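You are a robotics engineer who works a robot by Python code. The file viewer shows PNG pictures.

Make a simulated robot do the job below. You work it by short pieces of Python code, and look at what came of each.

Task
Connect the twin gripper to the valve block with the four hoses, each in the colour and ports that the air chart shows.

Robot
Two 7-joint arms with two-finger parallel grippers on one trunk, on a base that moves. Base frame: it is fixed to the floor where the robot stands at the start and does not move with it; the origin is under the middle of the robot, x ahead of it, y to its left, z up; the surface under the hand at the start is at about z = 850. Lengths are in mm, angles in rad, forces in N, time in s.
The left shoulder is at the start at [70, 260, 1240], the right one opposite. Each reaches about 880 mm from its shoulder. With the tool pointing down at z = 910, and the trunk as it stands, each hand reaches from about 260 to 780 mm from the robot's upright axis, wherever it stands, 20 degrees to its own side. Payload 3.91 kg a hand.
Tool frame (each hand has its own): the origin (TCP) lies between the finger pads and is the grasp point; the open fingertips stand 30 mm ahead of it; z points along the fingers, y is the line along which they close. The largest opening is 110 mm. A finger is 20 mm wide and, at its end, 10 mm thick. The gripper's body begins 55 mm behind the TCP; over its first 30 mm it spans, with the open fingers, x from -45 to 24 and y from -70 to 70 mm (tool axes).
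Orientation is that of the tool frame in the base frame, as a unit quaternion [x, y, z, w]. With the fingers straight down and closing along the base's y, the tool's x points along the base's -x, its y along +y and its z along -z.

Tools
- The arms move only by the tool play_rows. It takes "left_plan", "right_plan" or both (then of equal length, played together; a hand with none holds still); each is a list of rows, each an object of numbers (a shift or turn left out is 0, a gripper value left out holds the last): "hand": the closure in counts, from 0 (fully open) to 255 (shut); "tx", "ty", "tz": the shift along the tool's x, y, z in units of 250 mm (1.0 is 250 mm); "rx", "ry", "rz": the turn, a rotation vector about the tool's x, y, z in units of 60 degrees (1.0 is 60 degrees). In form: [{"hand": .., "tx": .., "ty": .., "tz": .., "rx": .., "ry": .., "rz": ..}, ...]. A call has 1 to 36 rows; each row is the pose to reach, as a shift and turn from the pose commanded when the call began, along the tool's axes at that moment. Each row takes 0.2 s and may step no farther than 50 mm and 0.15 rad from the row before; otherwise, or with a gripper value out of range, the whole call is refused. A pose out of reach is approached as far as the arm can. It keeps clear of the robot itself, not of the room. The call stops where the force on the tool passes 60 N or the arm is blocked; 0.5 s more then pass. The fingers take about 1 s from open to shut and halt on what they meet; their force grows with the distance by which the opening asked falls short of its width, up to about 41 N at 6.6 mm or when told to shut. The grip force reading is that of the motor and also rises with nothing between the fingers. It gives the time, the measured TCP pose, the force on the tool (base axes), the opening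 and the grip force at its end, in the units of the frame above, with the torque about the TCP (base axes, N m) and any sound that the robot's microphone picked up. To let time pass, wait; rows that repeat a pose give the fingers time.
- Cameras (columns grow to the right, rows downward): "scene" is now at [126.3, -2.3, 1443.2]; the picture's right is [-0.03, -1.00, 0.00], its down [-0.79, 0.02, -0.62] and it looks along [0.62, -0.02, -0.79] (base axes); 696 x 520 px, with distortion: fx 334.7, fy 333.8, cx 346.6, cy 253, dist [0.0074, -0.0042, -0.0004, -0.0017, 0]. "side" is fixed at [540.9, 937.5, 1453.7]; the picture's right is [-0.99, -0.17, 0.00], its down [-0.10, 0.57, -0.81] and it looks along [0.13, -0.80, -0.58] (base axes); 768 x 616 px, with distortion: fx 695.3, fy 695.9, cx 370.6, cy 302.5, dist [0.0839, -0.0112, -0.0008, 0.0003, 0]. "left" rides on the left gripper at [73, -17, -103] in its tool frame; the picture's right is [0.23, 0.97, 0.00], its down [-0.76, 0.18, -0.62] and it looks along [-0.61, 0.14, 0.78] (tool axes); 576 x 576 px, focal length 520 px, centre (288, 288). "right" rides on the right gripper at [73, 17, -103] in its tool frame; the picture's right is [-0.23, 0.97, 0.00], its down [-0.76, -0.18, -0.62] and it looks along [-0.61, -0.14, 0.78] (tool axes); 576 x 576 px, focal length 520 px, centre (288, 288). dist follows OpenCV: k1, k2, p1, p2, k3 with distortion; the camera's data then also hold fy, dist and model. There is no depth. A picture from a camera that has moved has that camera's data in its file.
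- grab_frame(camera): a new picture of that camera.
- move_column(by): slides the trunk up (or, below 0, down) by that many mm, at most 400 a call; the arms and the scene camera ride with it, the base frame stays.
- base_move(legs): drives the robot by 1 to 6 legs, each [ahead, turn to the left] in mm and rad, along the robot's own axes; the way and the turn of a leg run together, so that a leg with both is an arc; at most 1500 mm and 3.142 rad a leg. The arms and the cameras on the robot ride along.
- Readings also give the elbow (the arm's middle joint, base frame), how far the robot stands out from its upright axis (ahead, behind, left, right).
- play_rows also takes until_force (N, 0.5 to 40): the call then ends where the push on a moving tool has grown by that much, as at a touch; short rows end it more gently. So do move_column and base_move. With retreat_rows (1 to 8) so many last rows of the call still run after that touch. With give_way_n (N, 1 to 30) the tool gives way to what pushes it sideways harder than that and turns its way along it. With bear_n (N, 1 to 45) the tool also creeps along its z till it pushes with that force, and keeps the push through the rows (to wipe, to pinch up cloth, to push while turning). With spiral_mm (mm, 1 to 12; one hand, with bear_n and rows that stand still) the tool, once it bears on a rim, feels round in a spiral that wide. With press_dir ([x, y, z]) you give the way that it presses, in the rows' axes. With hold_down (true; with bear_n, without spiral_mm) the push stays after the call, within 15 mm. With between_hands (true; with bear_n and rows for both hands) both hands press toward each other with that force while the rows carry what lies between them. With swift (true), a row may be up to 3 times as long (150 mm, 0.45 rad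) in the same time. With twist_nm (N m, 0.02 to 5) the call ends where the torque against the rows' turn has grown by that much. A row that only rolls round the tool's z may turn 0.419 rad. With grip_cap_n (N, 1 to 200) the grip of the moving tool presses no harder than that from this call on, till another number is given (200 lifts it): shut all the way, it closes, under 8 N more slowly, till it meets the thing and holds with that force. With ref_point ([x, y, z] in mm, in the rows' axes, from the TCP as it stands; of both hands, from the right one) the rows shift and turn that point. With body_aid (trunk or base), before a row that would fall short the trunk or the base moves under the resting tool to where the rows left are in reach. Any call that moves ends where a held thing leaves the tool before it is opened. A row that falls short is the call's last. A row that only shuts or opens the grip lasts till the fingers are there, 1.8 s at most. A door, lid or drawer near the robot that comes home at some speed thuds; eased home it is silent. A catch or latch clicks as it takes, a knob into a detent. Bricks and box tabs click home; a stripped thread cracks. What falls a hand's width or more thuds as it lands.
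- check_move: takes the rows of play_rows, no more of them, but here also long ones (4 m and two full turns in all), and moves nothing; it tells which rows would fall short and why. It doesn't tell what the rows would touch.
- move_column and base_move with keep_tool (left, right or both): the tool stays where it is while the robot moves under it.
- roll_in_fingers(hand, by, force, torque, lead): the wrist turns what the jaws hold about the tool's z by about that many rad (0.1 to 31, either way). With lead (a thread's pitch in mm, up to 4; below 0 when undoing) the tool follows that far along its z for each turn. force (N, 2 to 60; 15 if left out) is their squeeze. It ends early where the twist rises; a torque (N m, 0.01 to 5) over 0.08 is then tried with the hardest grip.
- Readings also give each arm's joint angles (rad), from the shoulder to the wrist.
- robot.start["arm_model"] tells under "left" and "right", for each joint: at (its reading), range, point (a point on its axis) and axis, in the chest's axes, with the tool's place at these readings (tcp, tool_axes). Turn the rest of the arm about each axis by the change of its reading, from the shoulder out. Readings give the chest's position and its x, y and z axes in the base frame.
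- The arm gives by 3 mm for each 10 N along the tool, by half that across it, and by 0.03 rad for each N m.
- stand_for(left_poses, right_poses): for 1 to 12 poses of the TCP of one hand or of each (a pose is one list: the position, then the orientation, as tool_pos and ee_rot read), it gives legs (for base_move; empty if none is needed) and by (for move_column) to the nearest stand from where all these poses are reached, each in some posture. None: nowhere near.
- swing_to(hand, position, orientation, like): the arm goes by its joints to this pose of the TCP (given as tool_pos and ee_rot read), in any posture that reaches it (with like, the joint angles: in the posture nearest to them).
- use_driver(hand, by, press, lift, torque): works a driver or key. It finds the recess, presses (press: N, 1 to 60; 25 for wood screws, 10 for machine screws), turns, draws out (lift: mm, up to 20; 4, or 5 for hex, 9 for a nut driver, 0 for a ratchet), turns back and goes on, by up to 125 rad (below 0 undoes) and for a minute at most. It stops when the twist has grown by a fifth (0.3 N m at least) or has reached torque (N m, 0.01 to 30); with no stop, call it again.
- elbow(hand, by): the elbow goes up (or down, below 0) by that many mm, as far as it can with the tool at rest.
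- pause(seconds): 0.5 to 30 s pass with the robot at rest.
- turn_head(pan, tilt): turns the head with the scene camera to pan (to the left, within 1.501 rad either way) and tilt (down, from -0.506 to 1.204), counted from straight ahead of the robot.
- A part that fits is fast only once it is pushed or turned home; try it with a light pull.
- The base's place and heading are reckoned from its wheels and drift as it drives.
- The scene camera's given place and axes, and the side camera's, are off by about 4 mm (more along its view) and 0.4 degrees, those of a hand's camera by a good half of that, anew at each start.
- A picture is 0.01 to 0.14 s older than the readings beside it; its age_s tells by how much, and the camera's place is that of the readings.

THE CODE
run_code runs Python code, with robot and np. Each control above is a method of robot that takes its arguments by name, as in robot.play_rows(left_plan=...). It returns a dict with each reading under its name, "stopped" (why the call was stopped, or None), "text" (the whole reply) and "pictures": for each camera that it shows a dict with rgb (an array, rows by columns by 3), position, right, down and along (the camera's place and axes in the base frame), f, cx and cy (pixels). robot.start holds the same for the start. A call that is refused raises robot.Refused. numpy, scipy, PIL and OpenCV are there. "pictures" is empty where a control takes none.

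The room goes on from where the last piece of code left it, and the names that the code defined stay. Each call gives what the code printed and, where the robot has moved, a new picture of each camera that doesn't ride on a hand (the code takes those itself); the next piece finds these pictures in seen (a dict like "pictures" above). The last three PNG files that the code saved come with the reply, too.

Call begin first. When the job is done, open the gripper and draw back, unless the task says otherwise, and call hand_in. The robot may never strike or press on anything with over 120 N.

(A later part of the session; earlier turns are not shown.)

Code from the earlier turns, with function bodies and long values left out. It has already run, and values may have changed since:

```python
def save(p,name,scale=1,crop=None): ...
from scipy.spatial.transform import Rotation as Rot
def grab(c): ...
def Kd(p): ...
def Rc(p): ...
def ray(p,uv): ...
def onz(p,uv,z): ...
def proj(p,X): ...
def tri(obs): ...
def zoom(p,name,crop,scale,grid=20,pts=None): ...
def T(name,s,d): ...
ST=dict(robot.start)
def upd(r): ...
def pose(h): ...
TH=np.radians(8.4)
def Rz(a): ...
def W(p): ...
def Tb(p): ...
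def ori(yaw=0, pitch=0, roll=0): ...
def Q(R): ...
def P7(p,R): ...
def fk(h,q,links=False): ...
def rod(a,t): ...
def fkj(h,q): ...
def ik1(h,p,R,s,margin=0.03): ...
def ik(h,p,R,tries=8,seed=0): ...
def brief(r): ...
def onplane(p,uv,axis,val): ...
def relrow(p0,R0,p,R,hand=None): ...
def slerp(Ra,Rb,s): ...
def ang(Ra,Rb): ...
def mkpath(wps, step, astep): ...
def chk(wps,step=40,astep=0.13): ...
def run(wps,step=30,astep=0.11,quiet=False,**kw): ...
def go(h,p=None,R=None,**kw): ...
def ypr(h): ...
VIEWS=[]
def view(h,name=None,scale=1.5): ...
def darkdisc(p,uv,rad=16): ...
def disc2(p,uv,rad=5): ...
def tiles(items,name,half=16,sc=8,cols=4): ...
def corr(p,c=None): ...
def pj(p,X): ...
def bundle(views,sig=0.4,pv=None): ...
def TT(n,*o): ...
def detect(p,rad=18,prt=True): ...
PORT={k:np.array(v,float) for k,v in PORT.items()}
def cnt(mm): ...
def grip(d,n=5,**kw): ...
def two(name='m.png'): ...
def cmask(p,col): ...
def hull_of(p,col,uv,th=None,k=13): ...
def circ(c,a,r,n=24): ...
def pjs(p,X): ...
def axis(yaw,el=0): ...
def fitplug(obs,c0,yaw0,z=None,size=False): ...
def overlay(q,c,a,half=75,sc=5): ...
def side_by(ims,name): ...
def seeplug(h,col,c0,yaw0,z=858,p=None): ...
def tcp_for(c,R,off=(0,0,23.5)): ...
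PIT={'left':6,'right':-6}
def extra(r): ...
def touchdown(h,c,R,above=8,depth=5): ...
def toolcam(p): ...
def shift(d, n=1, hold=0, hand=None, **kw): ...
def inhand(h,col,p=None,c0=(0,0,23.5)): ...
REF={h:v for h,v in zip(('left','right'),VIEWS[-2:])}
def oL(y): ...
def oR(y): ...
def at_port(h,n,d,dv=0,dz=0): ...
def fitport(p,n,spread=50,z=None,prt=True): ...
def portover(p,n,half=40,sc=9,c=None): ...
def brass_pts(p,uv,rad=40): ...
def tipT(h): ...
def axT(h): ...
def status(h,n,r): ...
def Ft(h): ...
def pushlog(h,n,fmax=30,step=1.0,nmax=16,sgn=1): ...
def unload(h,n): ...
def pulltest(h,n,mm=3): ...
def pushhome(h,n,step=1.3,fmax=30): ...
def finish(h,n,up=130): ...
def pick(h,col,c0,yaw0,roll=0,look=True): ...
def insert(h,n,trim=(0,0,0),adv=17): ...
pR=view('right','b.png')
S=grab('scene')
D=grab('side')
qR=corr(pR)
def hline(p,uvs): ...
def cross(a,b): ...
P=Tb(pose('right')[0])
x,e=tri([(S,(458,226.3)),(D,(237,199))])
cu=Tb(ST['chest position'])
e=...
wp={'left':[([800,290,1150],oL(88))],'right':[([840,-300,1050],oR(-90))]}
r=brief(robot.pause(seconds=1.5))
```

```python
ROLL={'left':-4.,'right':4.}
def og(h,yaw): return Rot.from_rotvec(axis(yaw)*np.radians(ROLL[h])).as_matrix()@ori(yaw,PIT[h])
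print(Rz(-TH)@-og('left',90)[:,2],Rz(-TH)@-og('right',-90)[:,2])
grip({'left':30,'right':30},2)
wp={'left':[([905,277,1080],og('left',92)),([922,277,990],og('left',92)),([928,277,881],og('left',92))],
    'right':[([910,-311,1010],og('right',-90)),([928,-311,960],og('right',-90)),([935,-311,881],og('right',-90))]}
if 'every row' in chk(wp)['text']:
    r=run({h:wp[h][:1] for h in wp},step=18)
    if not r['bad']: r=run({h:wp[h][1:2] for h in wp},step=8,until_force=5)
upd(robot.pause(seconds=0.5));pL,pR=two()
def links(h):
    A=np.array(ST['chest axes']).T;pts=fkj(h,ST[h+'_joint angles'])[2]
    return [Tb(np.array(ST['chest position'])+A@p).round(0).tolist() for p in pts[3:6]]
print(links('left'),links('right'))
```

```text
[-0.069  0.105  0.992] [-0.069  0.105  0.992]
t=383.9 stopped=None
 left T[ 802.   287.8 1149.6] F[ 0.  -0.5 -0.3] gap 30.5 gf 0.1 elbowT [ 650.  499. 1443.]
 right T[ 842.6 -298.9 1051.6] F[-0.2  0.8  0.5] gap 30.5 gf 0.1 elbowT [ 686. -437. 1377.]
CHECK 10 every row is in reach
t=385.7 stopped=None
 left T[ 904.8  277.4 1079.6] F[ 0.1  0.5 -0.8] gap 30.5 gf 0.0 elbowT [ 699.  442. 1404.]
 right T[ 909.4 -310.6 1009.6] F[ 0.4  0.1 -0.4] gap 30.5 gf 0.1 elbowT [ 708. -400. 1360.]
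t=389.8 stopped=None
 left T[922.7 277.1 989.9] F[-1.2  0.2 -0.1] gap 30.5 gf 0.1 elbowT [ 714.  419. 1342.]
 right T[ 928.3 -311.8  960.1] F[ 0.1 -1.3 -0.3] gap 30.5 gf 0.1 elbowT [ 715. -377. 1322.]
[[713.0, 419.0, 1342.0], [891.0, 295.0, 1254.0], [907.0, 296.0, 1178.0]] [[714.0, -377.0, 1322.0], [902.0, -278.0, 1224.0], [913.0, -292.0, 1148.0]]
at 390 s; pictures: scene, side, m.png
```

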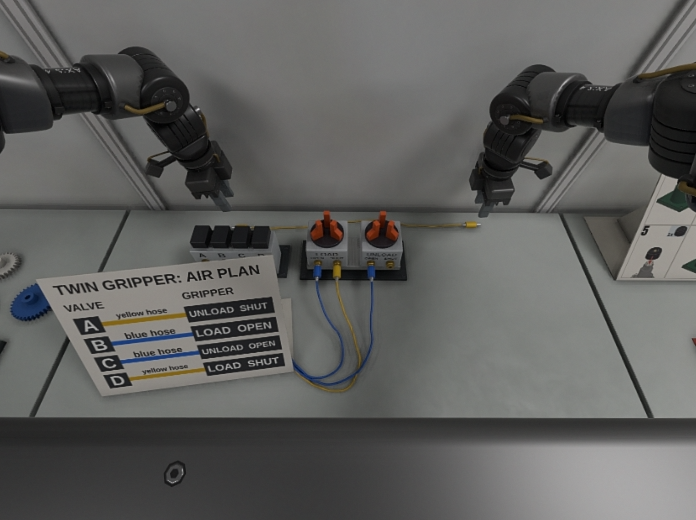

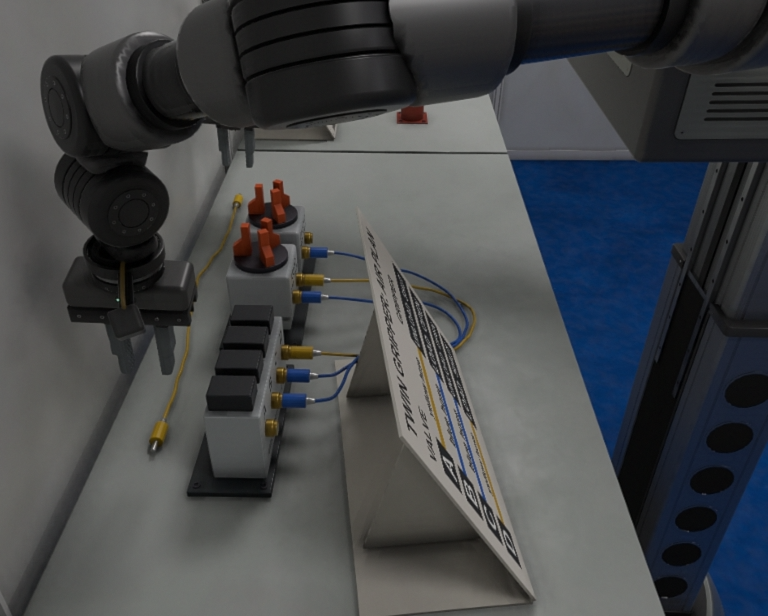

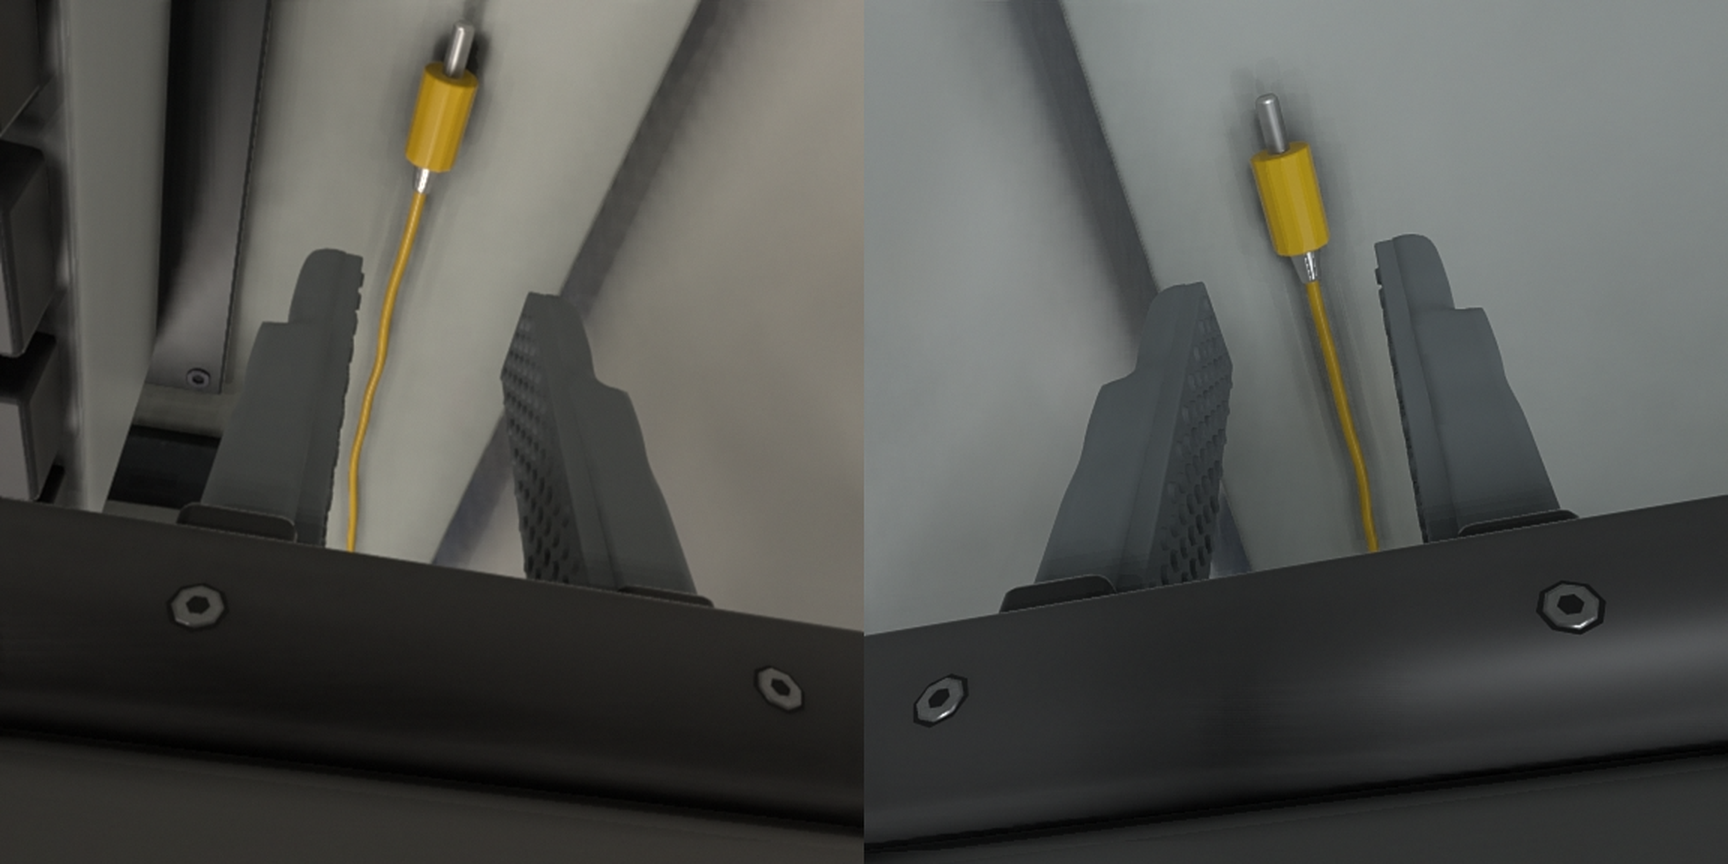

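```python
def pick2(h,col,c0,yaw0):
    x,im=seeplug(h,col,c0,yaw0,z=857.5)
    R=og(h,x[3]);r=go(h,tcp_for(x[:3],R)+[0,0,25],R,quiet=True,step=6,until_force=5)
    if r['bad']: return False,im
    upd(robot.pause(seconds=0.5));print(links(h))
    x,im=seeplug(h,col,x,x[3],z=857.5);R=og(h,x[3])
    t=tcp_for(x[:3],R)
    r=go(h,t+[0,0,9],R,quiet=True,step=4,until_force=5)
    if r['bad']: return False,im
    r=go(h,t+[0,0,-4],R,step=1.5,until_force=3,quiet=True)
    z=pose(h)[0][2];print('touch z',z,links(h))
    if not r['stopped'] or abs(z-882.2)>2.4: return False,im
    c,a,im=inhand(h,col,c0=(0,0,24.5))
    shift({h:Rz(-TH)@pose(h)[1]@np.array([np.clip(c[0]-0.6*(24.5-c[2])-0.3,-2,2),c[1],0])*[1,1,0]+[0,0,0.3]})
    grip({h:21},2);r=grip({h:0},3)
    c,a,im=inhand(h,col,c0=(0,0,24.5));REF[h]=VIEWS[-1]
    return abs(r[h+'_finger_gap']-14.5)<1.0,im
okR,b=pick2('right','y',[937,-313],-90);print(okR)
okL,a=pick2('left','y',[931,274],91);print(okL)
side_by([a,b],'m.png')
```

```text
plug [ 937.23 -313.38  857.5   -89.3     7.55   25.2 ] rms 0.34
[[717.0, -353.0, 1280.0], [909.0, -276.0, 1169.0], [920.0, -291.0, 1094.0]]
plug [ 937.2  -314.03  857.5   -89.07    7.55   25.2 ] rms 0.42
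!! stopped in row 8 (right hand): the force on the tool changed by as much as was asked; the commanded pose now lies on the row's line, as far along as the tool got err 6.0 ["right joints allow a turn about the tool's z of: [6.283, -3.84]", 'trunk travel left (down, up): [-851.0, 89.0]', "stopped in row 8 (right hand): the force on the tool changed by as much as was asked; the commanded pose now lies on the row's line, as far along as the tool got"]
t=396.8 stopped=stopped in row 8 (right hand): the force on the tool changed by as much as was asked; the commanded pose now lies on the row's line, as far along as the tool got
 left T[922.3 277.  989.9] F[ 0.7 -0.3  0.7] gap 30.5 gf 0.1 elbowT [ 714.  419. 1342.]
 right T[ 936.4 -311.8  882.7] F[-0.2  0.5 -0.1] gap 30.5 gf 0.0 elbowT [ 720. -340. 1260.]
touch z 882.7 [[718.0, -339.0, 1261.0], [910.0, -273.0, 1146.0], [922.0, -290.0, 1071.0]]
right in hand [ 1.46  1.04 24.07  5.98  0.25] rms 0.41 tip [27.4  1.2 26.8]
t=398.2 stopped=None
 left T[922.4 277.2 990. ] F[-1.3  0.2  0.5] gap 30.5 gf 0.0 elbowT [ 714.  419. 1342.]
 right T[ 936.1 -311.8  882.3] F[ 0.7 -0.6  0. ] gap 21.4 gf 0.1 elbowT [ 715. -344. 1262.]
t=399.1 stopped=None
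 left T[922.3 277.  990.1] F[-0.2 -0.1 -1. ] gap 30.5 gf 0.2 elbowT [ 714.  419. 1342.]
 right T[ 936.3 -311.6  882.2] F[0.4 0.2 0. ] gap 14.3 gf 40.8 elbowT [ 719. -345. 1260.]
right in hand [-0.3   0.41 24.93  4.5   2.82] rms 1.77 tip [25.7  1.7 27. ]
True
plug [931.02 269.39 857.5   90.11   7.55  25.2 ] rms 0.75
[[720.0, 388.0, 1282.0], [899.0, 288.0, 1170.0], [914.0, 290.0, 1094.0]]
plug [930.94 270.75 857.5   90.39   7.55  25.2 ] rms 0.67
!! stopped in row 7 (left hand): the force on the tool changed by as much as was asked; the commanded pose now lies on the row's line, as far along as the tool got err 5.1 ["left joints allow a turn about the tool's z of: [4.014, -6.283]", 'trunk travel left (down, up): [-851.0, 89.0]', "stopped in row 7 (left hand): the force on the tool changed by as much as was asked; the commanded pose now lies on the row's line, as far along as the tool got"]
t=406.9 stopped=stopped in row 7 (left hand): the force on the tool changed by as much as was asked; the commanded pose now lies on the row's line, as far along as the tool got
 left T[928.5 272.6 881.8] F[-0.5  0.4  0.3] gap 30.5 gf 0.3 elbowT [ 718.  382. 1265.]
 right T[ 936.2 -311.7  882.2] F[0.1 0.4 0.1] gap 14.3 gf 41.1 elbowT [ 719. -345. 1260.]
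touch z 881.8 [[718.0, 383.0, 1264.0], [898.0, 292.0, 1147.0], [914.0, 295.0, 1071.0]]
left in hand [ 0.85  2.53 22.54 -5.48  0.39] rms 0.77 tip [26.8  2.7 20. ]
t=408.4 stopped=None
 left T[931.1 273.3 882.8] F[0.5 0.6 0.5] gap 21.5 gf 0.1 elbowT [ 722.  378. 1264.]
 right T[ 936.3 -311.7  882.2] F[-0.3 -1.   0.2] gap 14.3 gf 41.5 elbowT [ 719. -345. 1260.]
t=409.6 stopped=None
 left T[931.2 273.3 882.6] F[ 0.4 -0.9 -0.2] gap 14.1 gf 41.1 elbowT [ 722.  378. 1264.]
 right T[ 936.3 -311.7  882.2] F[-0.3 -0.4  0.7] gap 14.3 gf 41.3 elbowT [ 719. -345. 1260.]
left in hand [ 0.93  1.29 22.35 -5.66 -1.51] rms 2.01 tip [26.9  0.6 19.8]
True
at 410 s; pictures: scene, side, m.png
```

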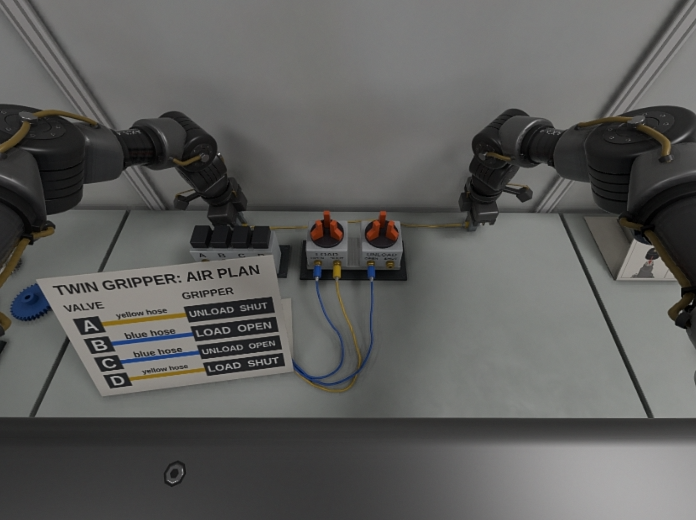

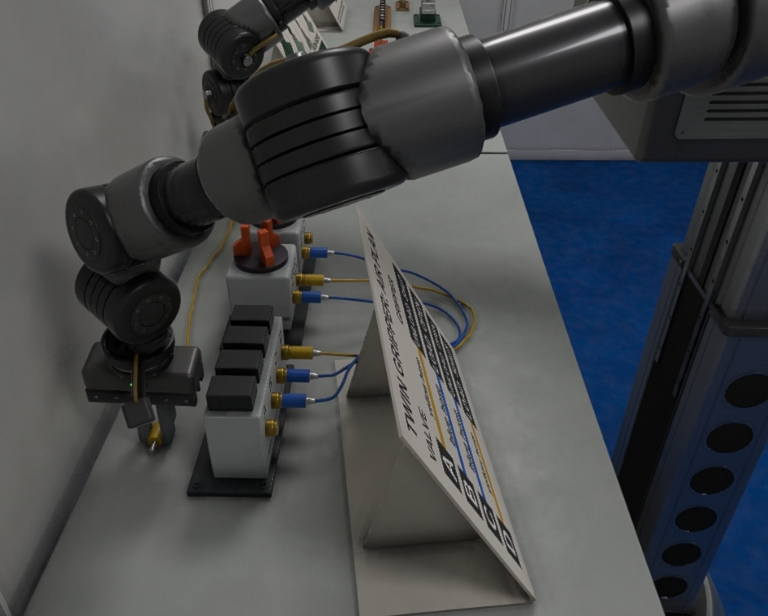

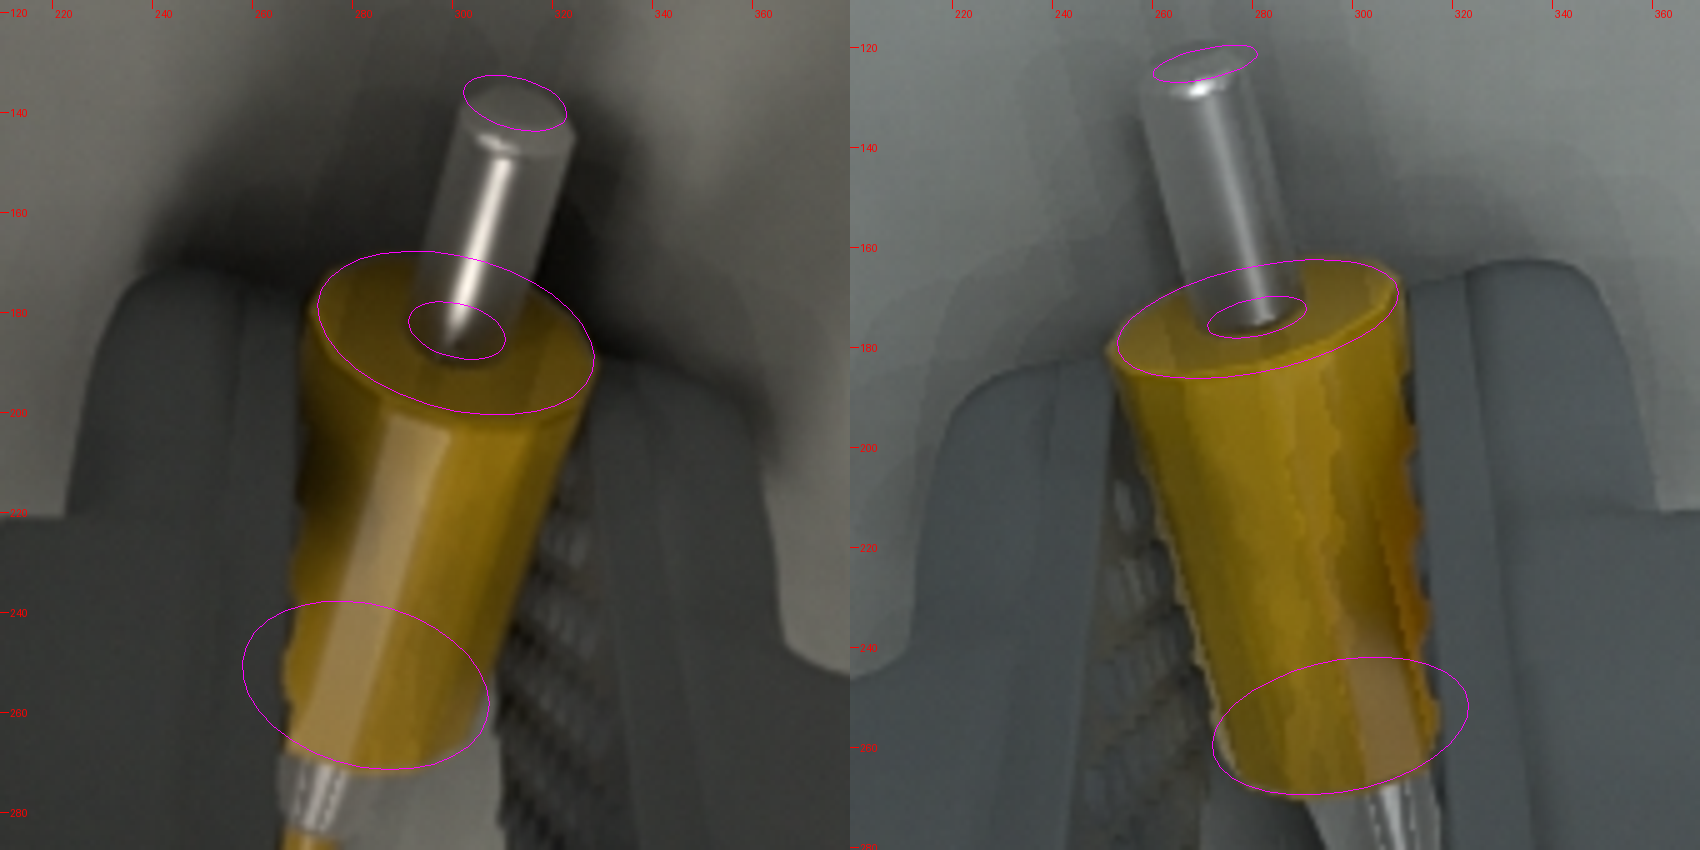

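```python
TIP={'left':np.array([27.2,0,21.3]),'right':np.array([26.6,0,27.5])}
wp={'left':[([930,270,920],og('left',90)),([922,270,1010],og('left',90)),([905,275,1150],oL(90)),([775,300,1150],oL(90))],
    'right':[([933,-302,920],og('right',-89)),([925,-300,1010],og('right',-89)),([905,-295,1150],oR(-90)),([750,-268,1150],oR(-88))]}
if 'every row' in chk(wp)['text']:
    r=run({h:wp[h][:2] for h in wp},step=7,until_force=5)
    if not r['bad']: r=run({h:wp[h][2:3] for h in wp},step=18)
upd(robot.pause(seconds=0.5));pL,pR=two()
```

```text
CHECK 12 every row is in reach
t=416.0 stopped=None
 left T[ 923.3  270.1 1008.3] F[-0.4  0.1 -1. ] gap 14.1 gf 41.3 elbowT [ 713.  416. 1357.]
 right T[ 924.2 -301.  1011.1] F[ 0.3  0.2 -0.3] gap 14.3 gf 41.2 elbowT [ 712. -383. 1357.]
t=418.8 stopped=None
 left T[ 903.6  274.4 1151.5] F[ 0.2 -0.5 -0.7] gap 14.1 gf 41.0 elbowT [ 691.  421. 1452.]
 right T[ 906.4 -293.4 1150.8] F[-0.5 -0.2 -0.3] gap 14.3 gf 41.3 elbowT [ 696. -373. 1466.]
at 419 s; pictures: scene, side, m.png
```

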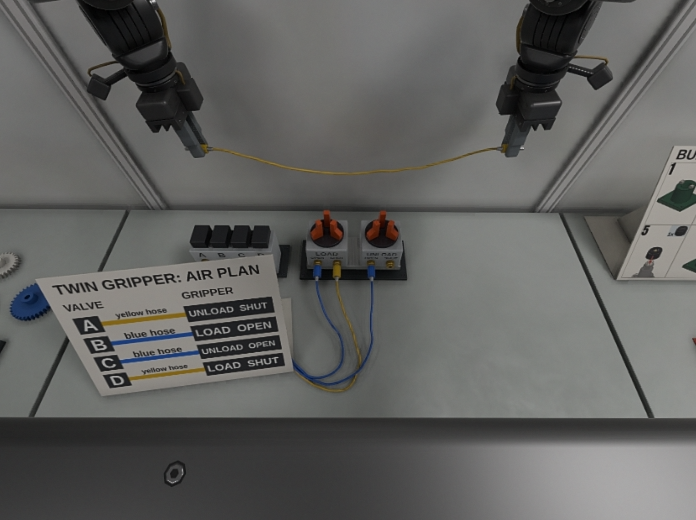

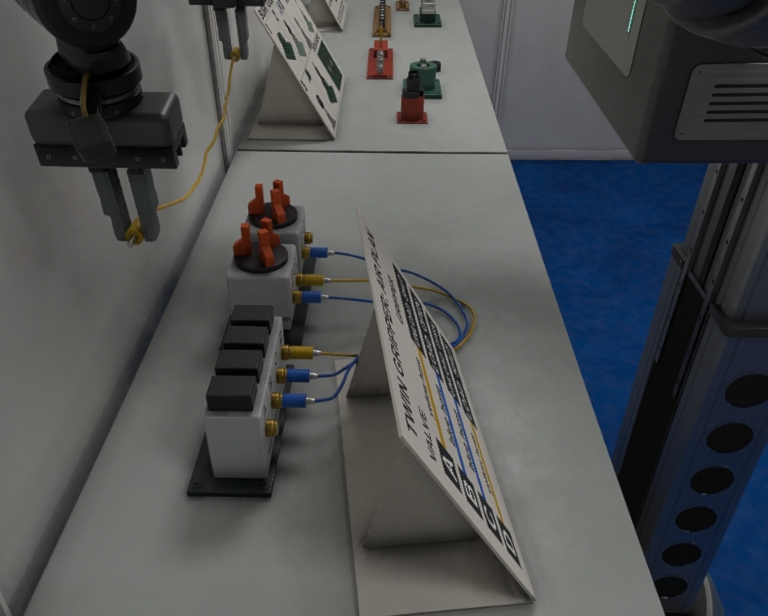

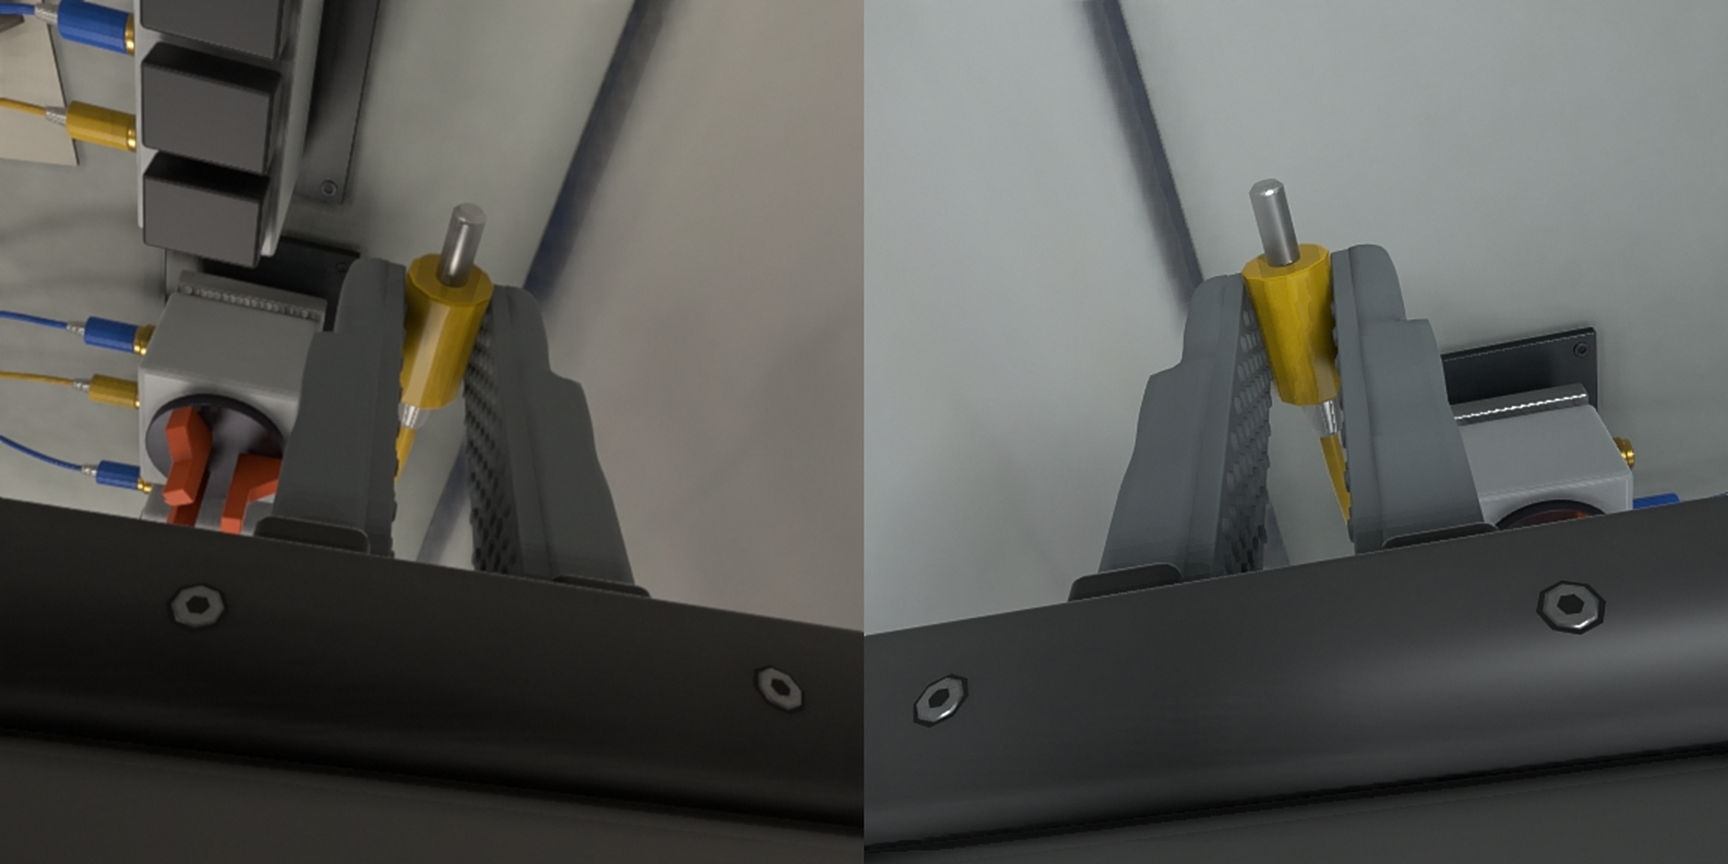

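```python
pre,Rp=at_port('left','V1',-6);print(pre)
wp={'left':[([770,300,1150],oL(90)),([762,313,1045],oL(85)),([760,pre[1],1032],Rp)],
    'right':[([745,-268,1150],oR(-88)),([735,-252,1045],oR(-85)),([725,-190,1020],oR(-50))]}
if 'every row' in chk(wp)['text']:
    r=run({h:wp[h][:2] for h in wp},step=18)
    if not r['bad']: r=run({h:wp[h][2:] for h in wp},step=18,astep=0.09)
upd(robot.pause(seconds=0.5));pL,pR=two();fitport(pL,'V1')
```

```text
[753.678 313.877 936.026]
CHECK 20 every row is in reach
t=423.0 stopped=None
 left T[ 764.8  315.1 1045.1] F[-0.5  0.9 -0.7] gap 14.1 gf 41.2 elbowT [ 642.  525. 1390.]
 right T[ 735.5 -252.7 1043.3] F[ 0.1 -0.4  0.2] gap 14.3 gf 40.8 elbowT [ 682. -424. 1420.]
t=426.9 stopped=None
 left T[ 758.3  313.1 1032.8] F[ 0.4 -0.4  0.2] gap 14.2 gf 41.2 elbowT [ 669.  485. 1408.]
 right T[ 723.6 -189.5 1019.8] F[-0.1 -0.4 -0.3] gap 14.3 gf 40.7 elbowT [ 714. -371. 1400.]
V1 at [784.4 311.8 912. ] rms 0.52 tool [ 40.2   0.2 115.5]
at 427 s; pictures: scene, side, m.png
```

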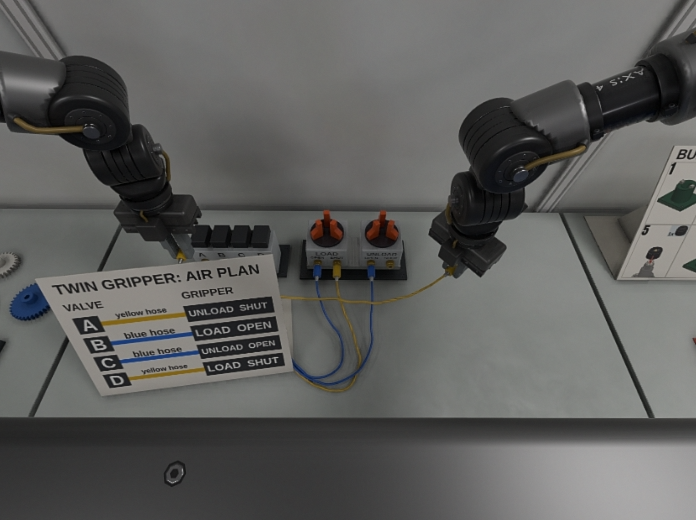

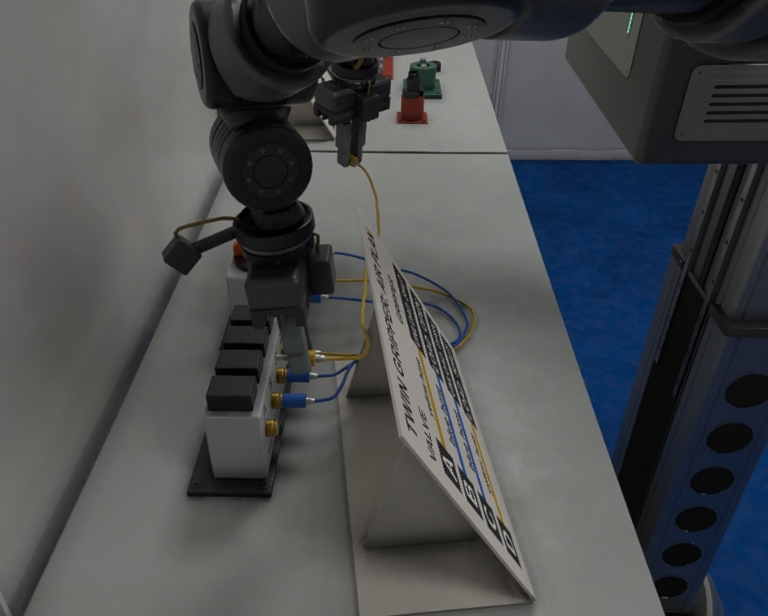

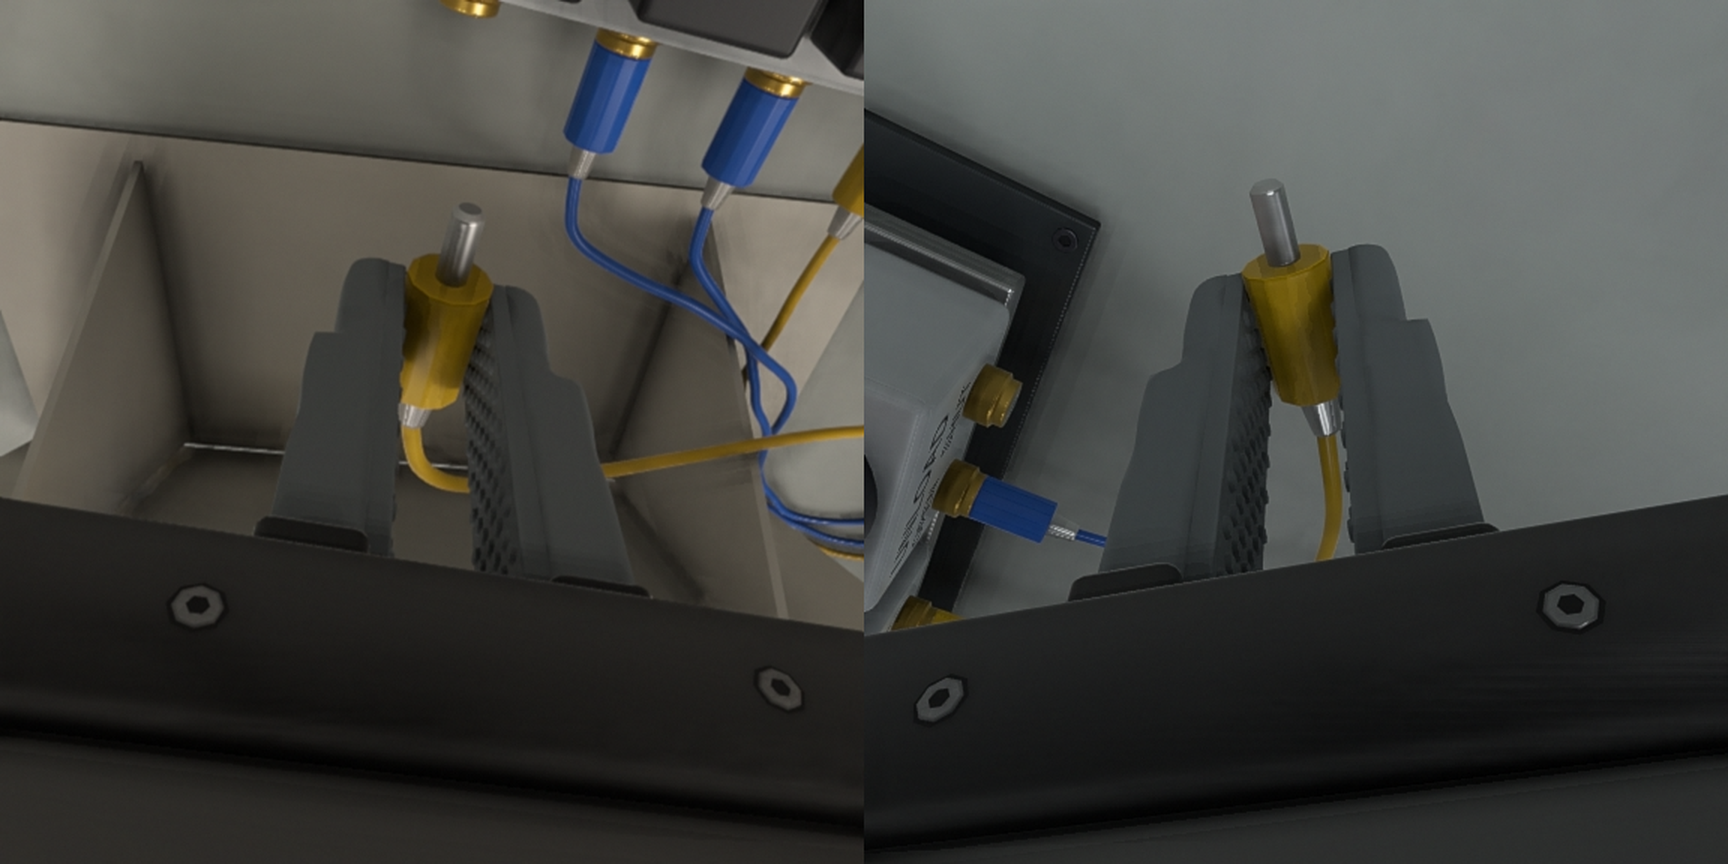

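```python
r=run({'left':[([pre[0]+2,pre[1],985],Rp)],'right':[([725,-180,1000],oR(-50))]},step=6,until_force=5)
upd(robot.pause(seconds=0.5));p=view('left');fitport(p,'V1')
if not r['bad']:
    r=run({'left':[(pre,Rp)],'right':[([725,-170,985],oR(-50))]},step=5,until_force=5)
upd(robot.pause(seconds=0.5));print(tipT('left')-PORT['V1'],axT('left'))
D=grab('side');zoom(D,'a.png',(250,380,370,470),8,grid=10);p=view('left','b.png')
```

```text
t=429.8 stopped=None
 left T[754.4 312.7 984.1] F[ 0.7 -0.7 -0.8] gap 14.1 gf 41.3 elbowT [ 670.  488. 1367.]
 right T[ 724.8 -181.  1001.2] F[ 0.4 -0.5  0. ] gap 14.3 gf 40.4 elbowT [ 718. -363. 1386.]
V1 at [784.  311.9 912. ] rms 0.52 tool [38.5 -0.7 67.6]
t=432.9 stopped=None
 left T[753.5 313.3 936.5] F[-0.4 -0.  -0.5] gap 14.1 gf 41.4 elbowT [ 681.  478. 1332.]
 right T[ 726.1 -170.7  984.5] F[-1.5 -0.1  0.1] gap 14.3 gf 41.1 elbowT [ 724. -345. 1371.]
[-6.471 -0.404  0.44 ] [-0.48 -0.08]
at 433 s; pictures: scene, side, a.png, b.png
```

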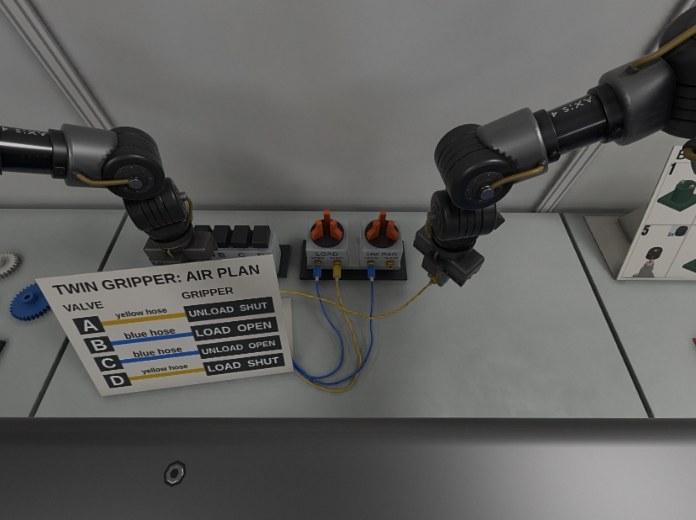

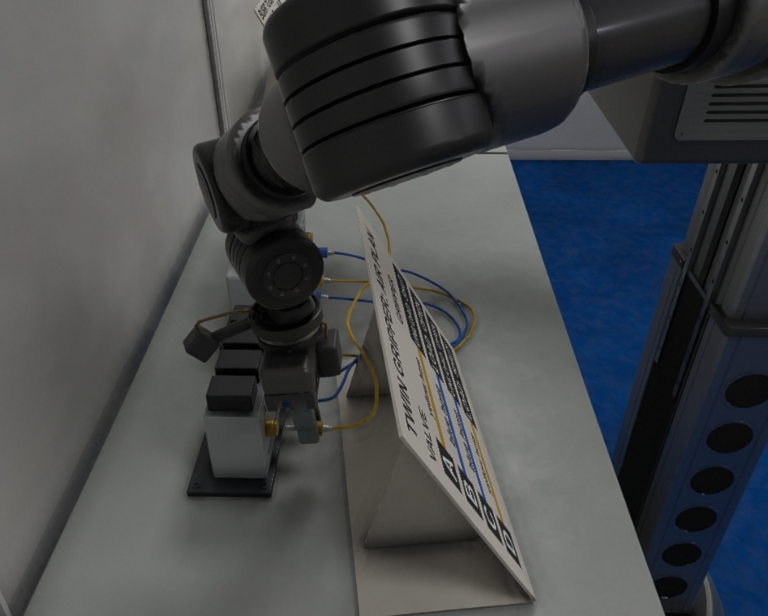

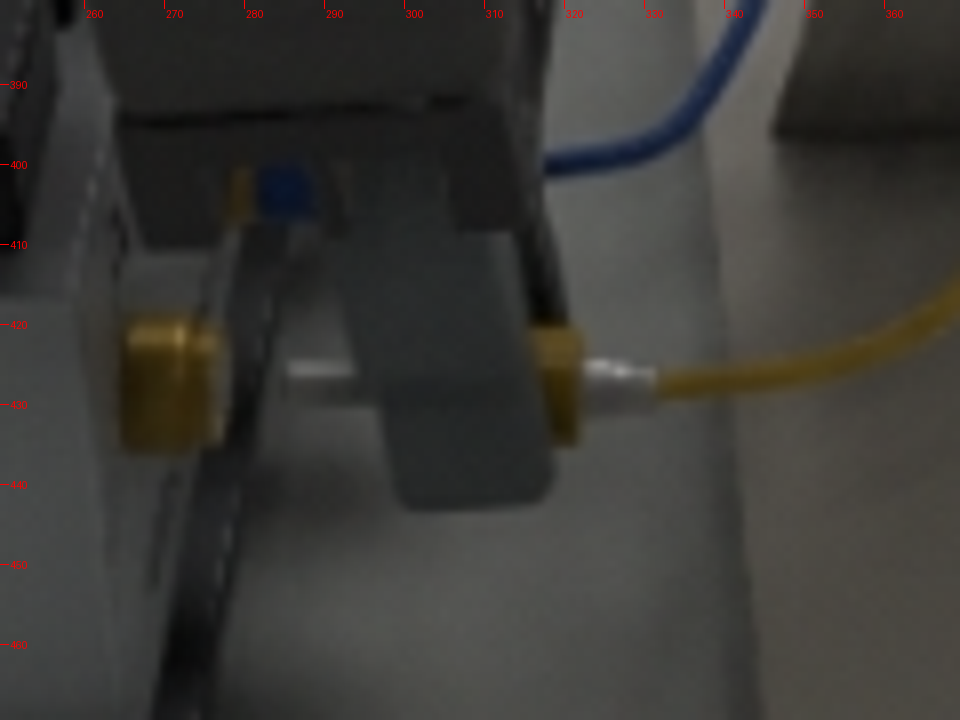

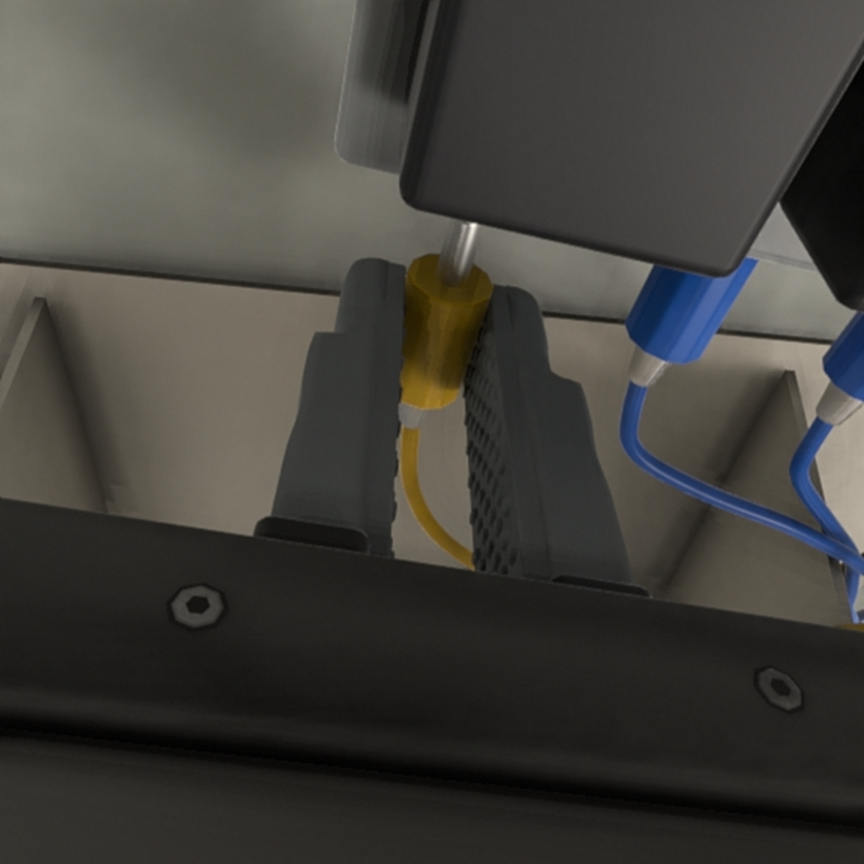

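```python
snap=insert('left','V1',(0,0.1,0));print(snap)
ok=snap and finish('left','V1');p=view('left','b.png')
```

```text
tip-port [ 5.3 -0.5  0.8] F [ 0.9 -2.3 -1.9] Tq [-0.05  0.05 -0.06] gap 14.1 [-0.59 -0.32]
["stopped in row 15 (left hand): the force on the tool changed by as much as was asked; the commanded pose now lies on the row's line, as far along as the tool got"]
0 [ 5.4 -0.5  0.9] [-2.5 -3.  -1.6] [] 
1 [ 6.  -0.8 -0.1] [-3.4 -2.6 -2.5] [] 
2 [ 8.2 -1.3  0.6] [-3.7 -0.9 -1.1] [] 
3 [ 9.  -1.1  0.9] [-3.5 -0.7 -1.7] [] 
4 [ 9.2 -1.2  0.9] [-3.9 -3.  -2.3] [] 
5 [ 8.8 -1.3 -0.9] [-5.2 -0.9  0.3] [] 
6 [ 9.3 -1.2 -0.8] [-7.2 -1.2 -0.3] [] 
7 [10.6 -1.7  0.5] [-8.  -1.6  1.1] [] 
8 [10.4 -0.7  0.6] [-11.1  -2.3  -1. ] [] 
9 [13.9 -1.5  0.8] [-7.9  0.5  0.7] [] 
10 [14.5 -1.4  0.9] [-8.5 -0.3  1.3] ['heard: snap'] 
11 [16.2 -1.   0.9] [-8.9 -0.5  0.5] [] 
12 [16.2 -0.9  0.9] [-11.3  -2.7  -1.9] [] 
13 [16.2 -0.9  0.9] [-16.5  -3.    0.8] [] 
14 [16.2 -1.   0.9] [-17.3  -2.4   1.2] [] 
True
unloaded [16.2 -1.   1. ] [-2.2  0.7 -0.2]
[]
pull: moved [-1.1 -1.3 -1.5] F [6.6 0.6 2.1]
holds True
unloaded [15.1 -2.3 -0.5] [-0.6  0.6  0.7]
t=453.0 stopped=None
 left T[775.1 311.4 935.4] F[-0.2 -0.1  0. ] gap 28.3 gf 0.1 elbowT [ 685.  466. 1331.]
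 right T[ 725.8 -169.8  983.1] F[-0.2 -0.2  0.4] gap 14.3 gf 41.4 elbowT [ 724. -345. 1371.]
t=456.0 stopped=None
 left T[ 769.5  309.3 1065.9] F[-0.5  0.4  0.5] gap 28.3 gf 0.1 elbowT [ 667.  488. 1413.]
 right T[ 725.3 -170.   983.1] F[-0.2 -0.3  0.6] gap 14.3 gf 41.1 elbowT [ 725. -346. 1371.]
at 456 s; pictures: scene, side, b.png
```

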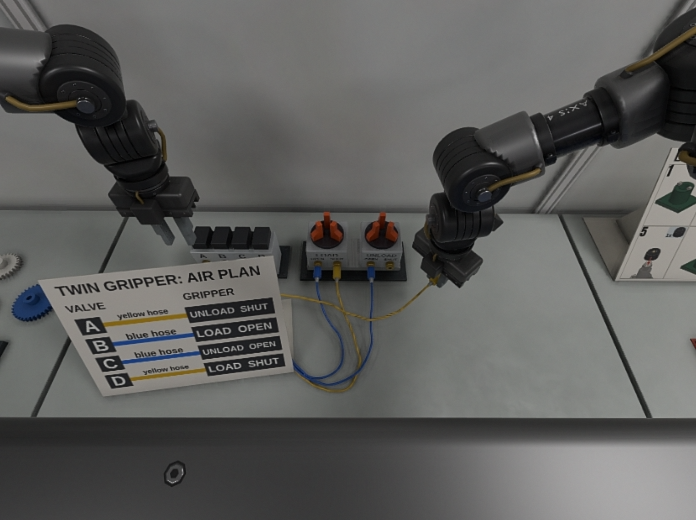

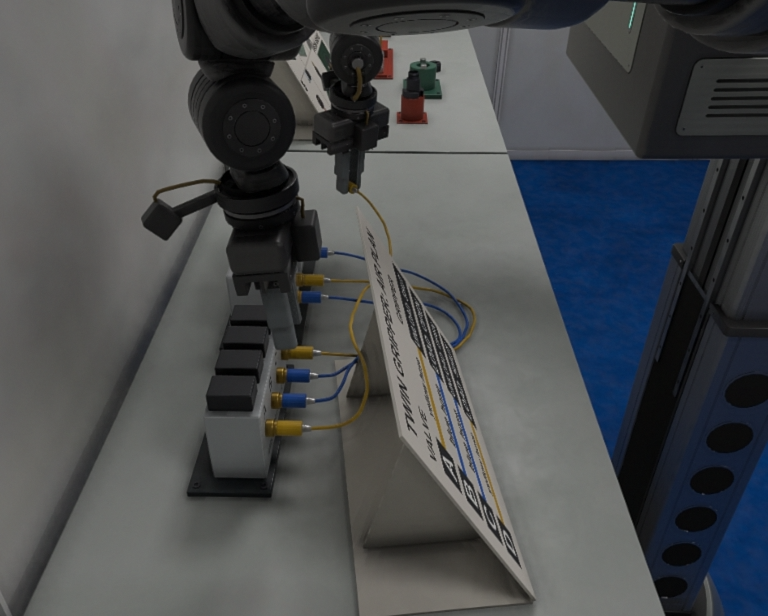

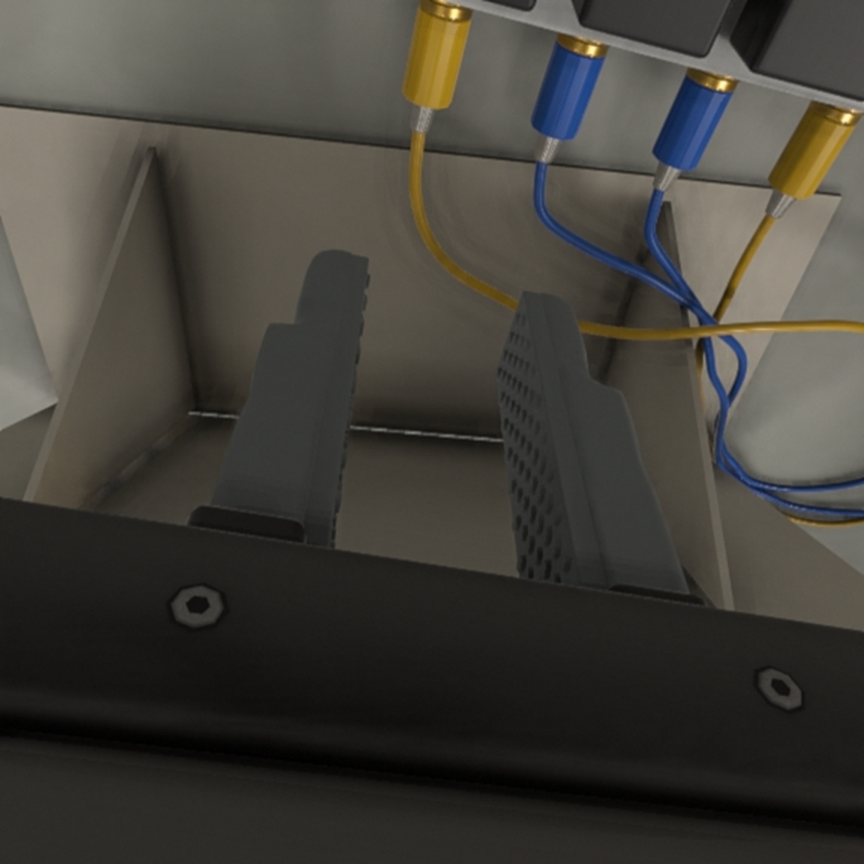

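```python
wp={'left':[([775,315,1160],oL(0)),([720,480,1175],oL(50)),([560,620,1175],oL(80))]}
if 'every row' in chk(wp)['text']: r=run(wp)
pre,Rp=at_port('right','US',-7);print(pre)
wp={'right':[([pre[0],pre[1],982],Rp)]}
if 'every row' in chk(wp)['text']: r=run(wp,step=12,astep=0.09)
upd(robot.pause(seconds=0.5))
p=view('right','b.png');fp=fitport(p,'US')
```

```text
CHECK 16 left hand would fall short: row 12, 13, 14, 15, 16 (row 12: joint 3, 5 at its end (1 is at the shoulder); short by 12.0 mm and 0.017 rad; another posture of the arm reaches the last pose; with body_aid the robot looks for a place from which the rows are in reach)
[743.674 -88.356 936.369]
CHECK 7 every row is in reach
t=458.7 stopped=None
 left T[ 769.9  309.3 1065.4] F[0.2 0.5 0.1] gap 28.3 gf 0.0 elbowT [ 667.  490. 1416.]
 right T[744.8 -88.3 984.6] F[-0.1  0.1 -0.1] gap 14.3 gf 41.2 elbowT [ 733. -285. 1374.]
US at [779.8 -90.  911.8] rms 0.59 tool [27.9  1.4 75. ]
at 459 s; pictures: scene, side, b.png
```

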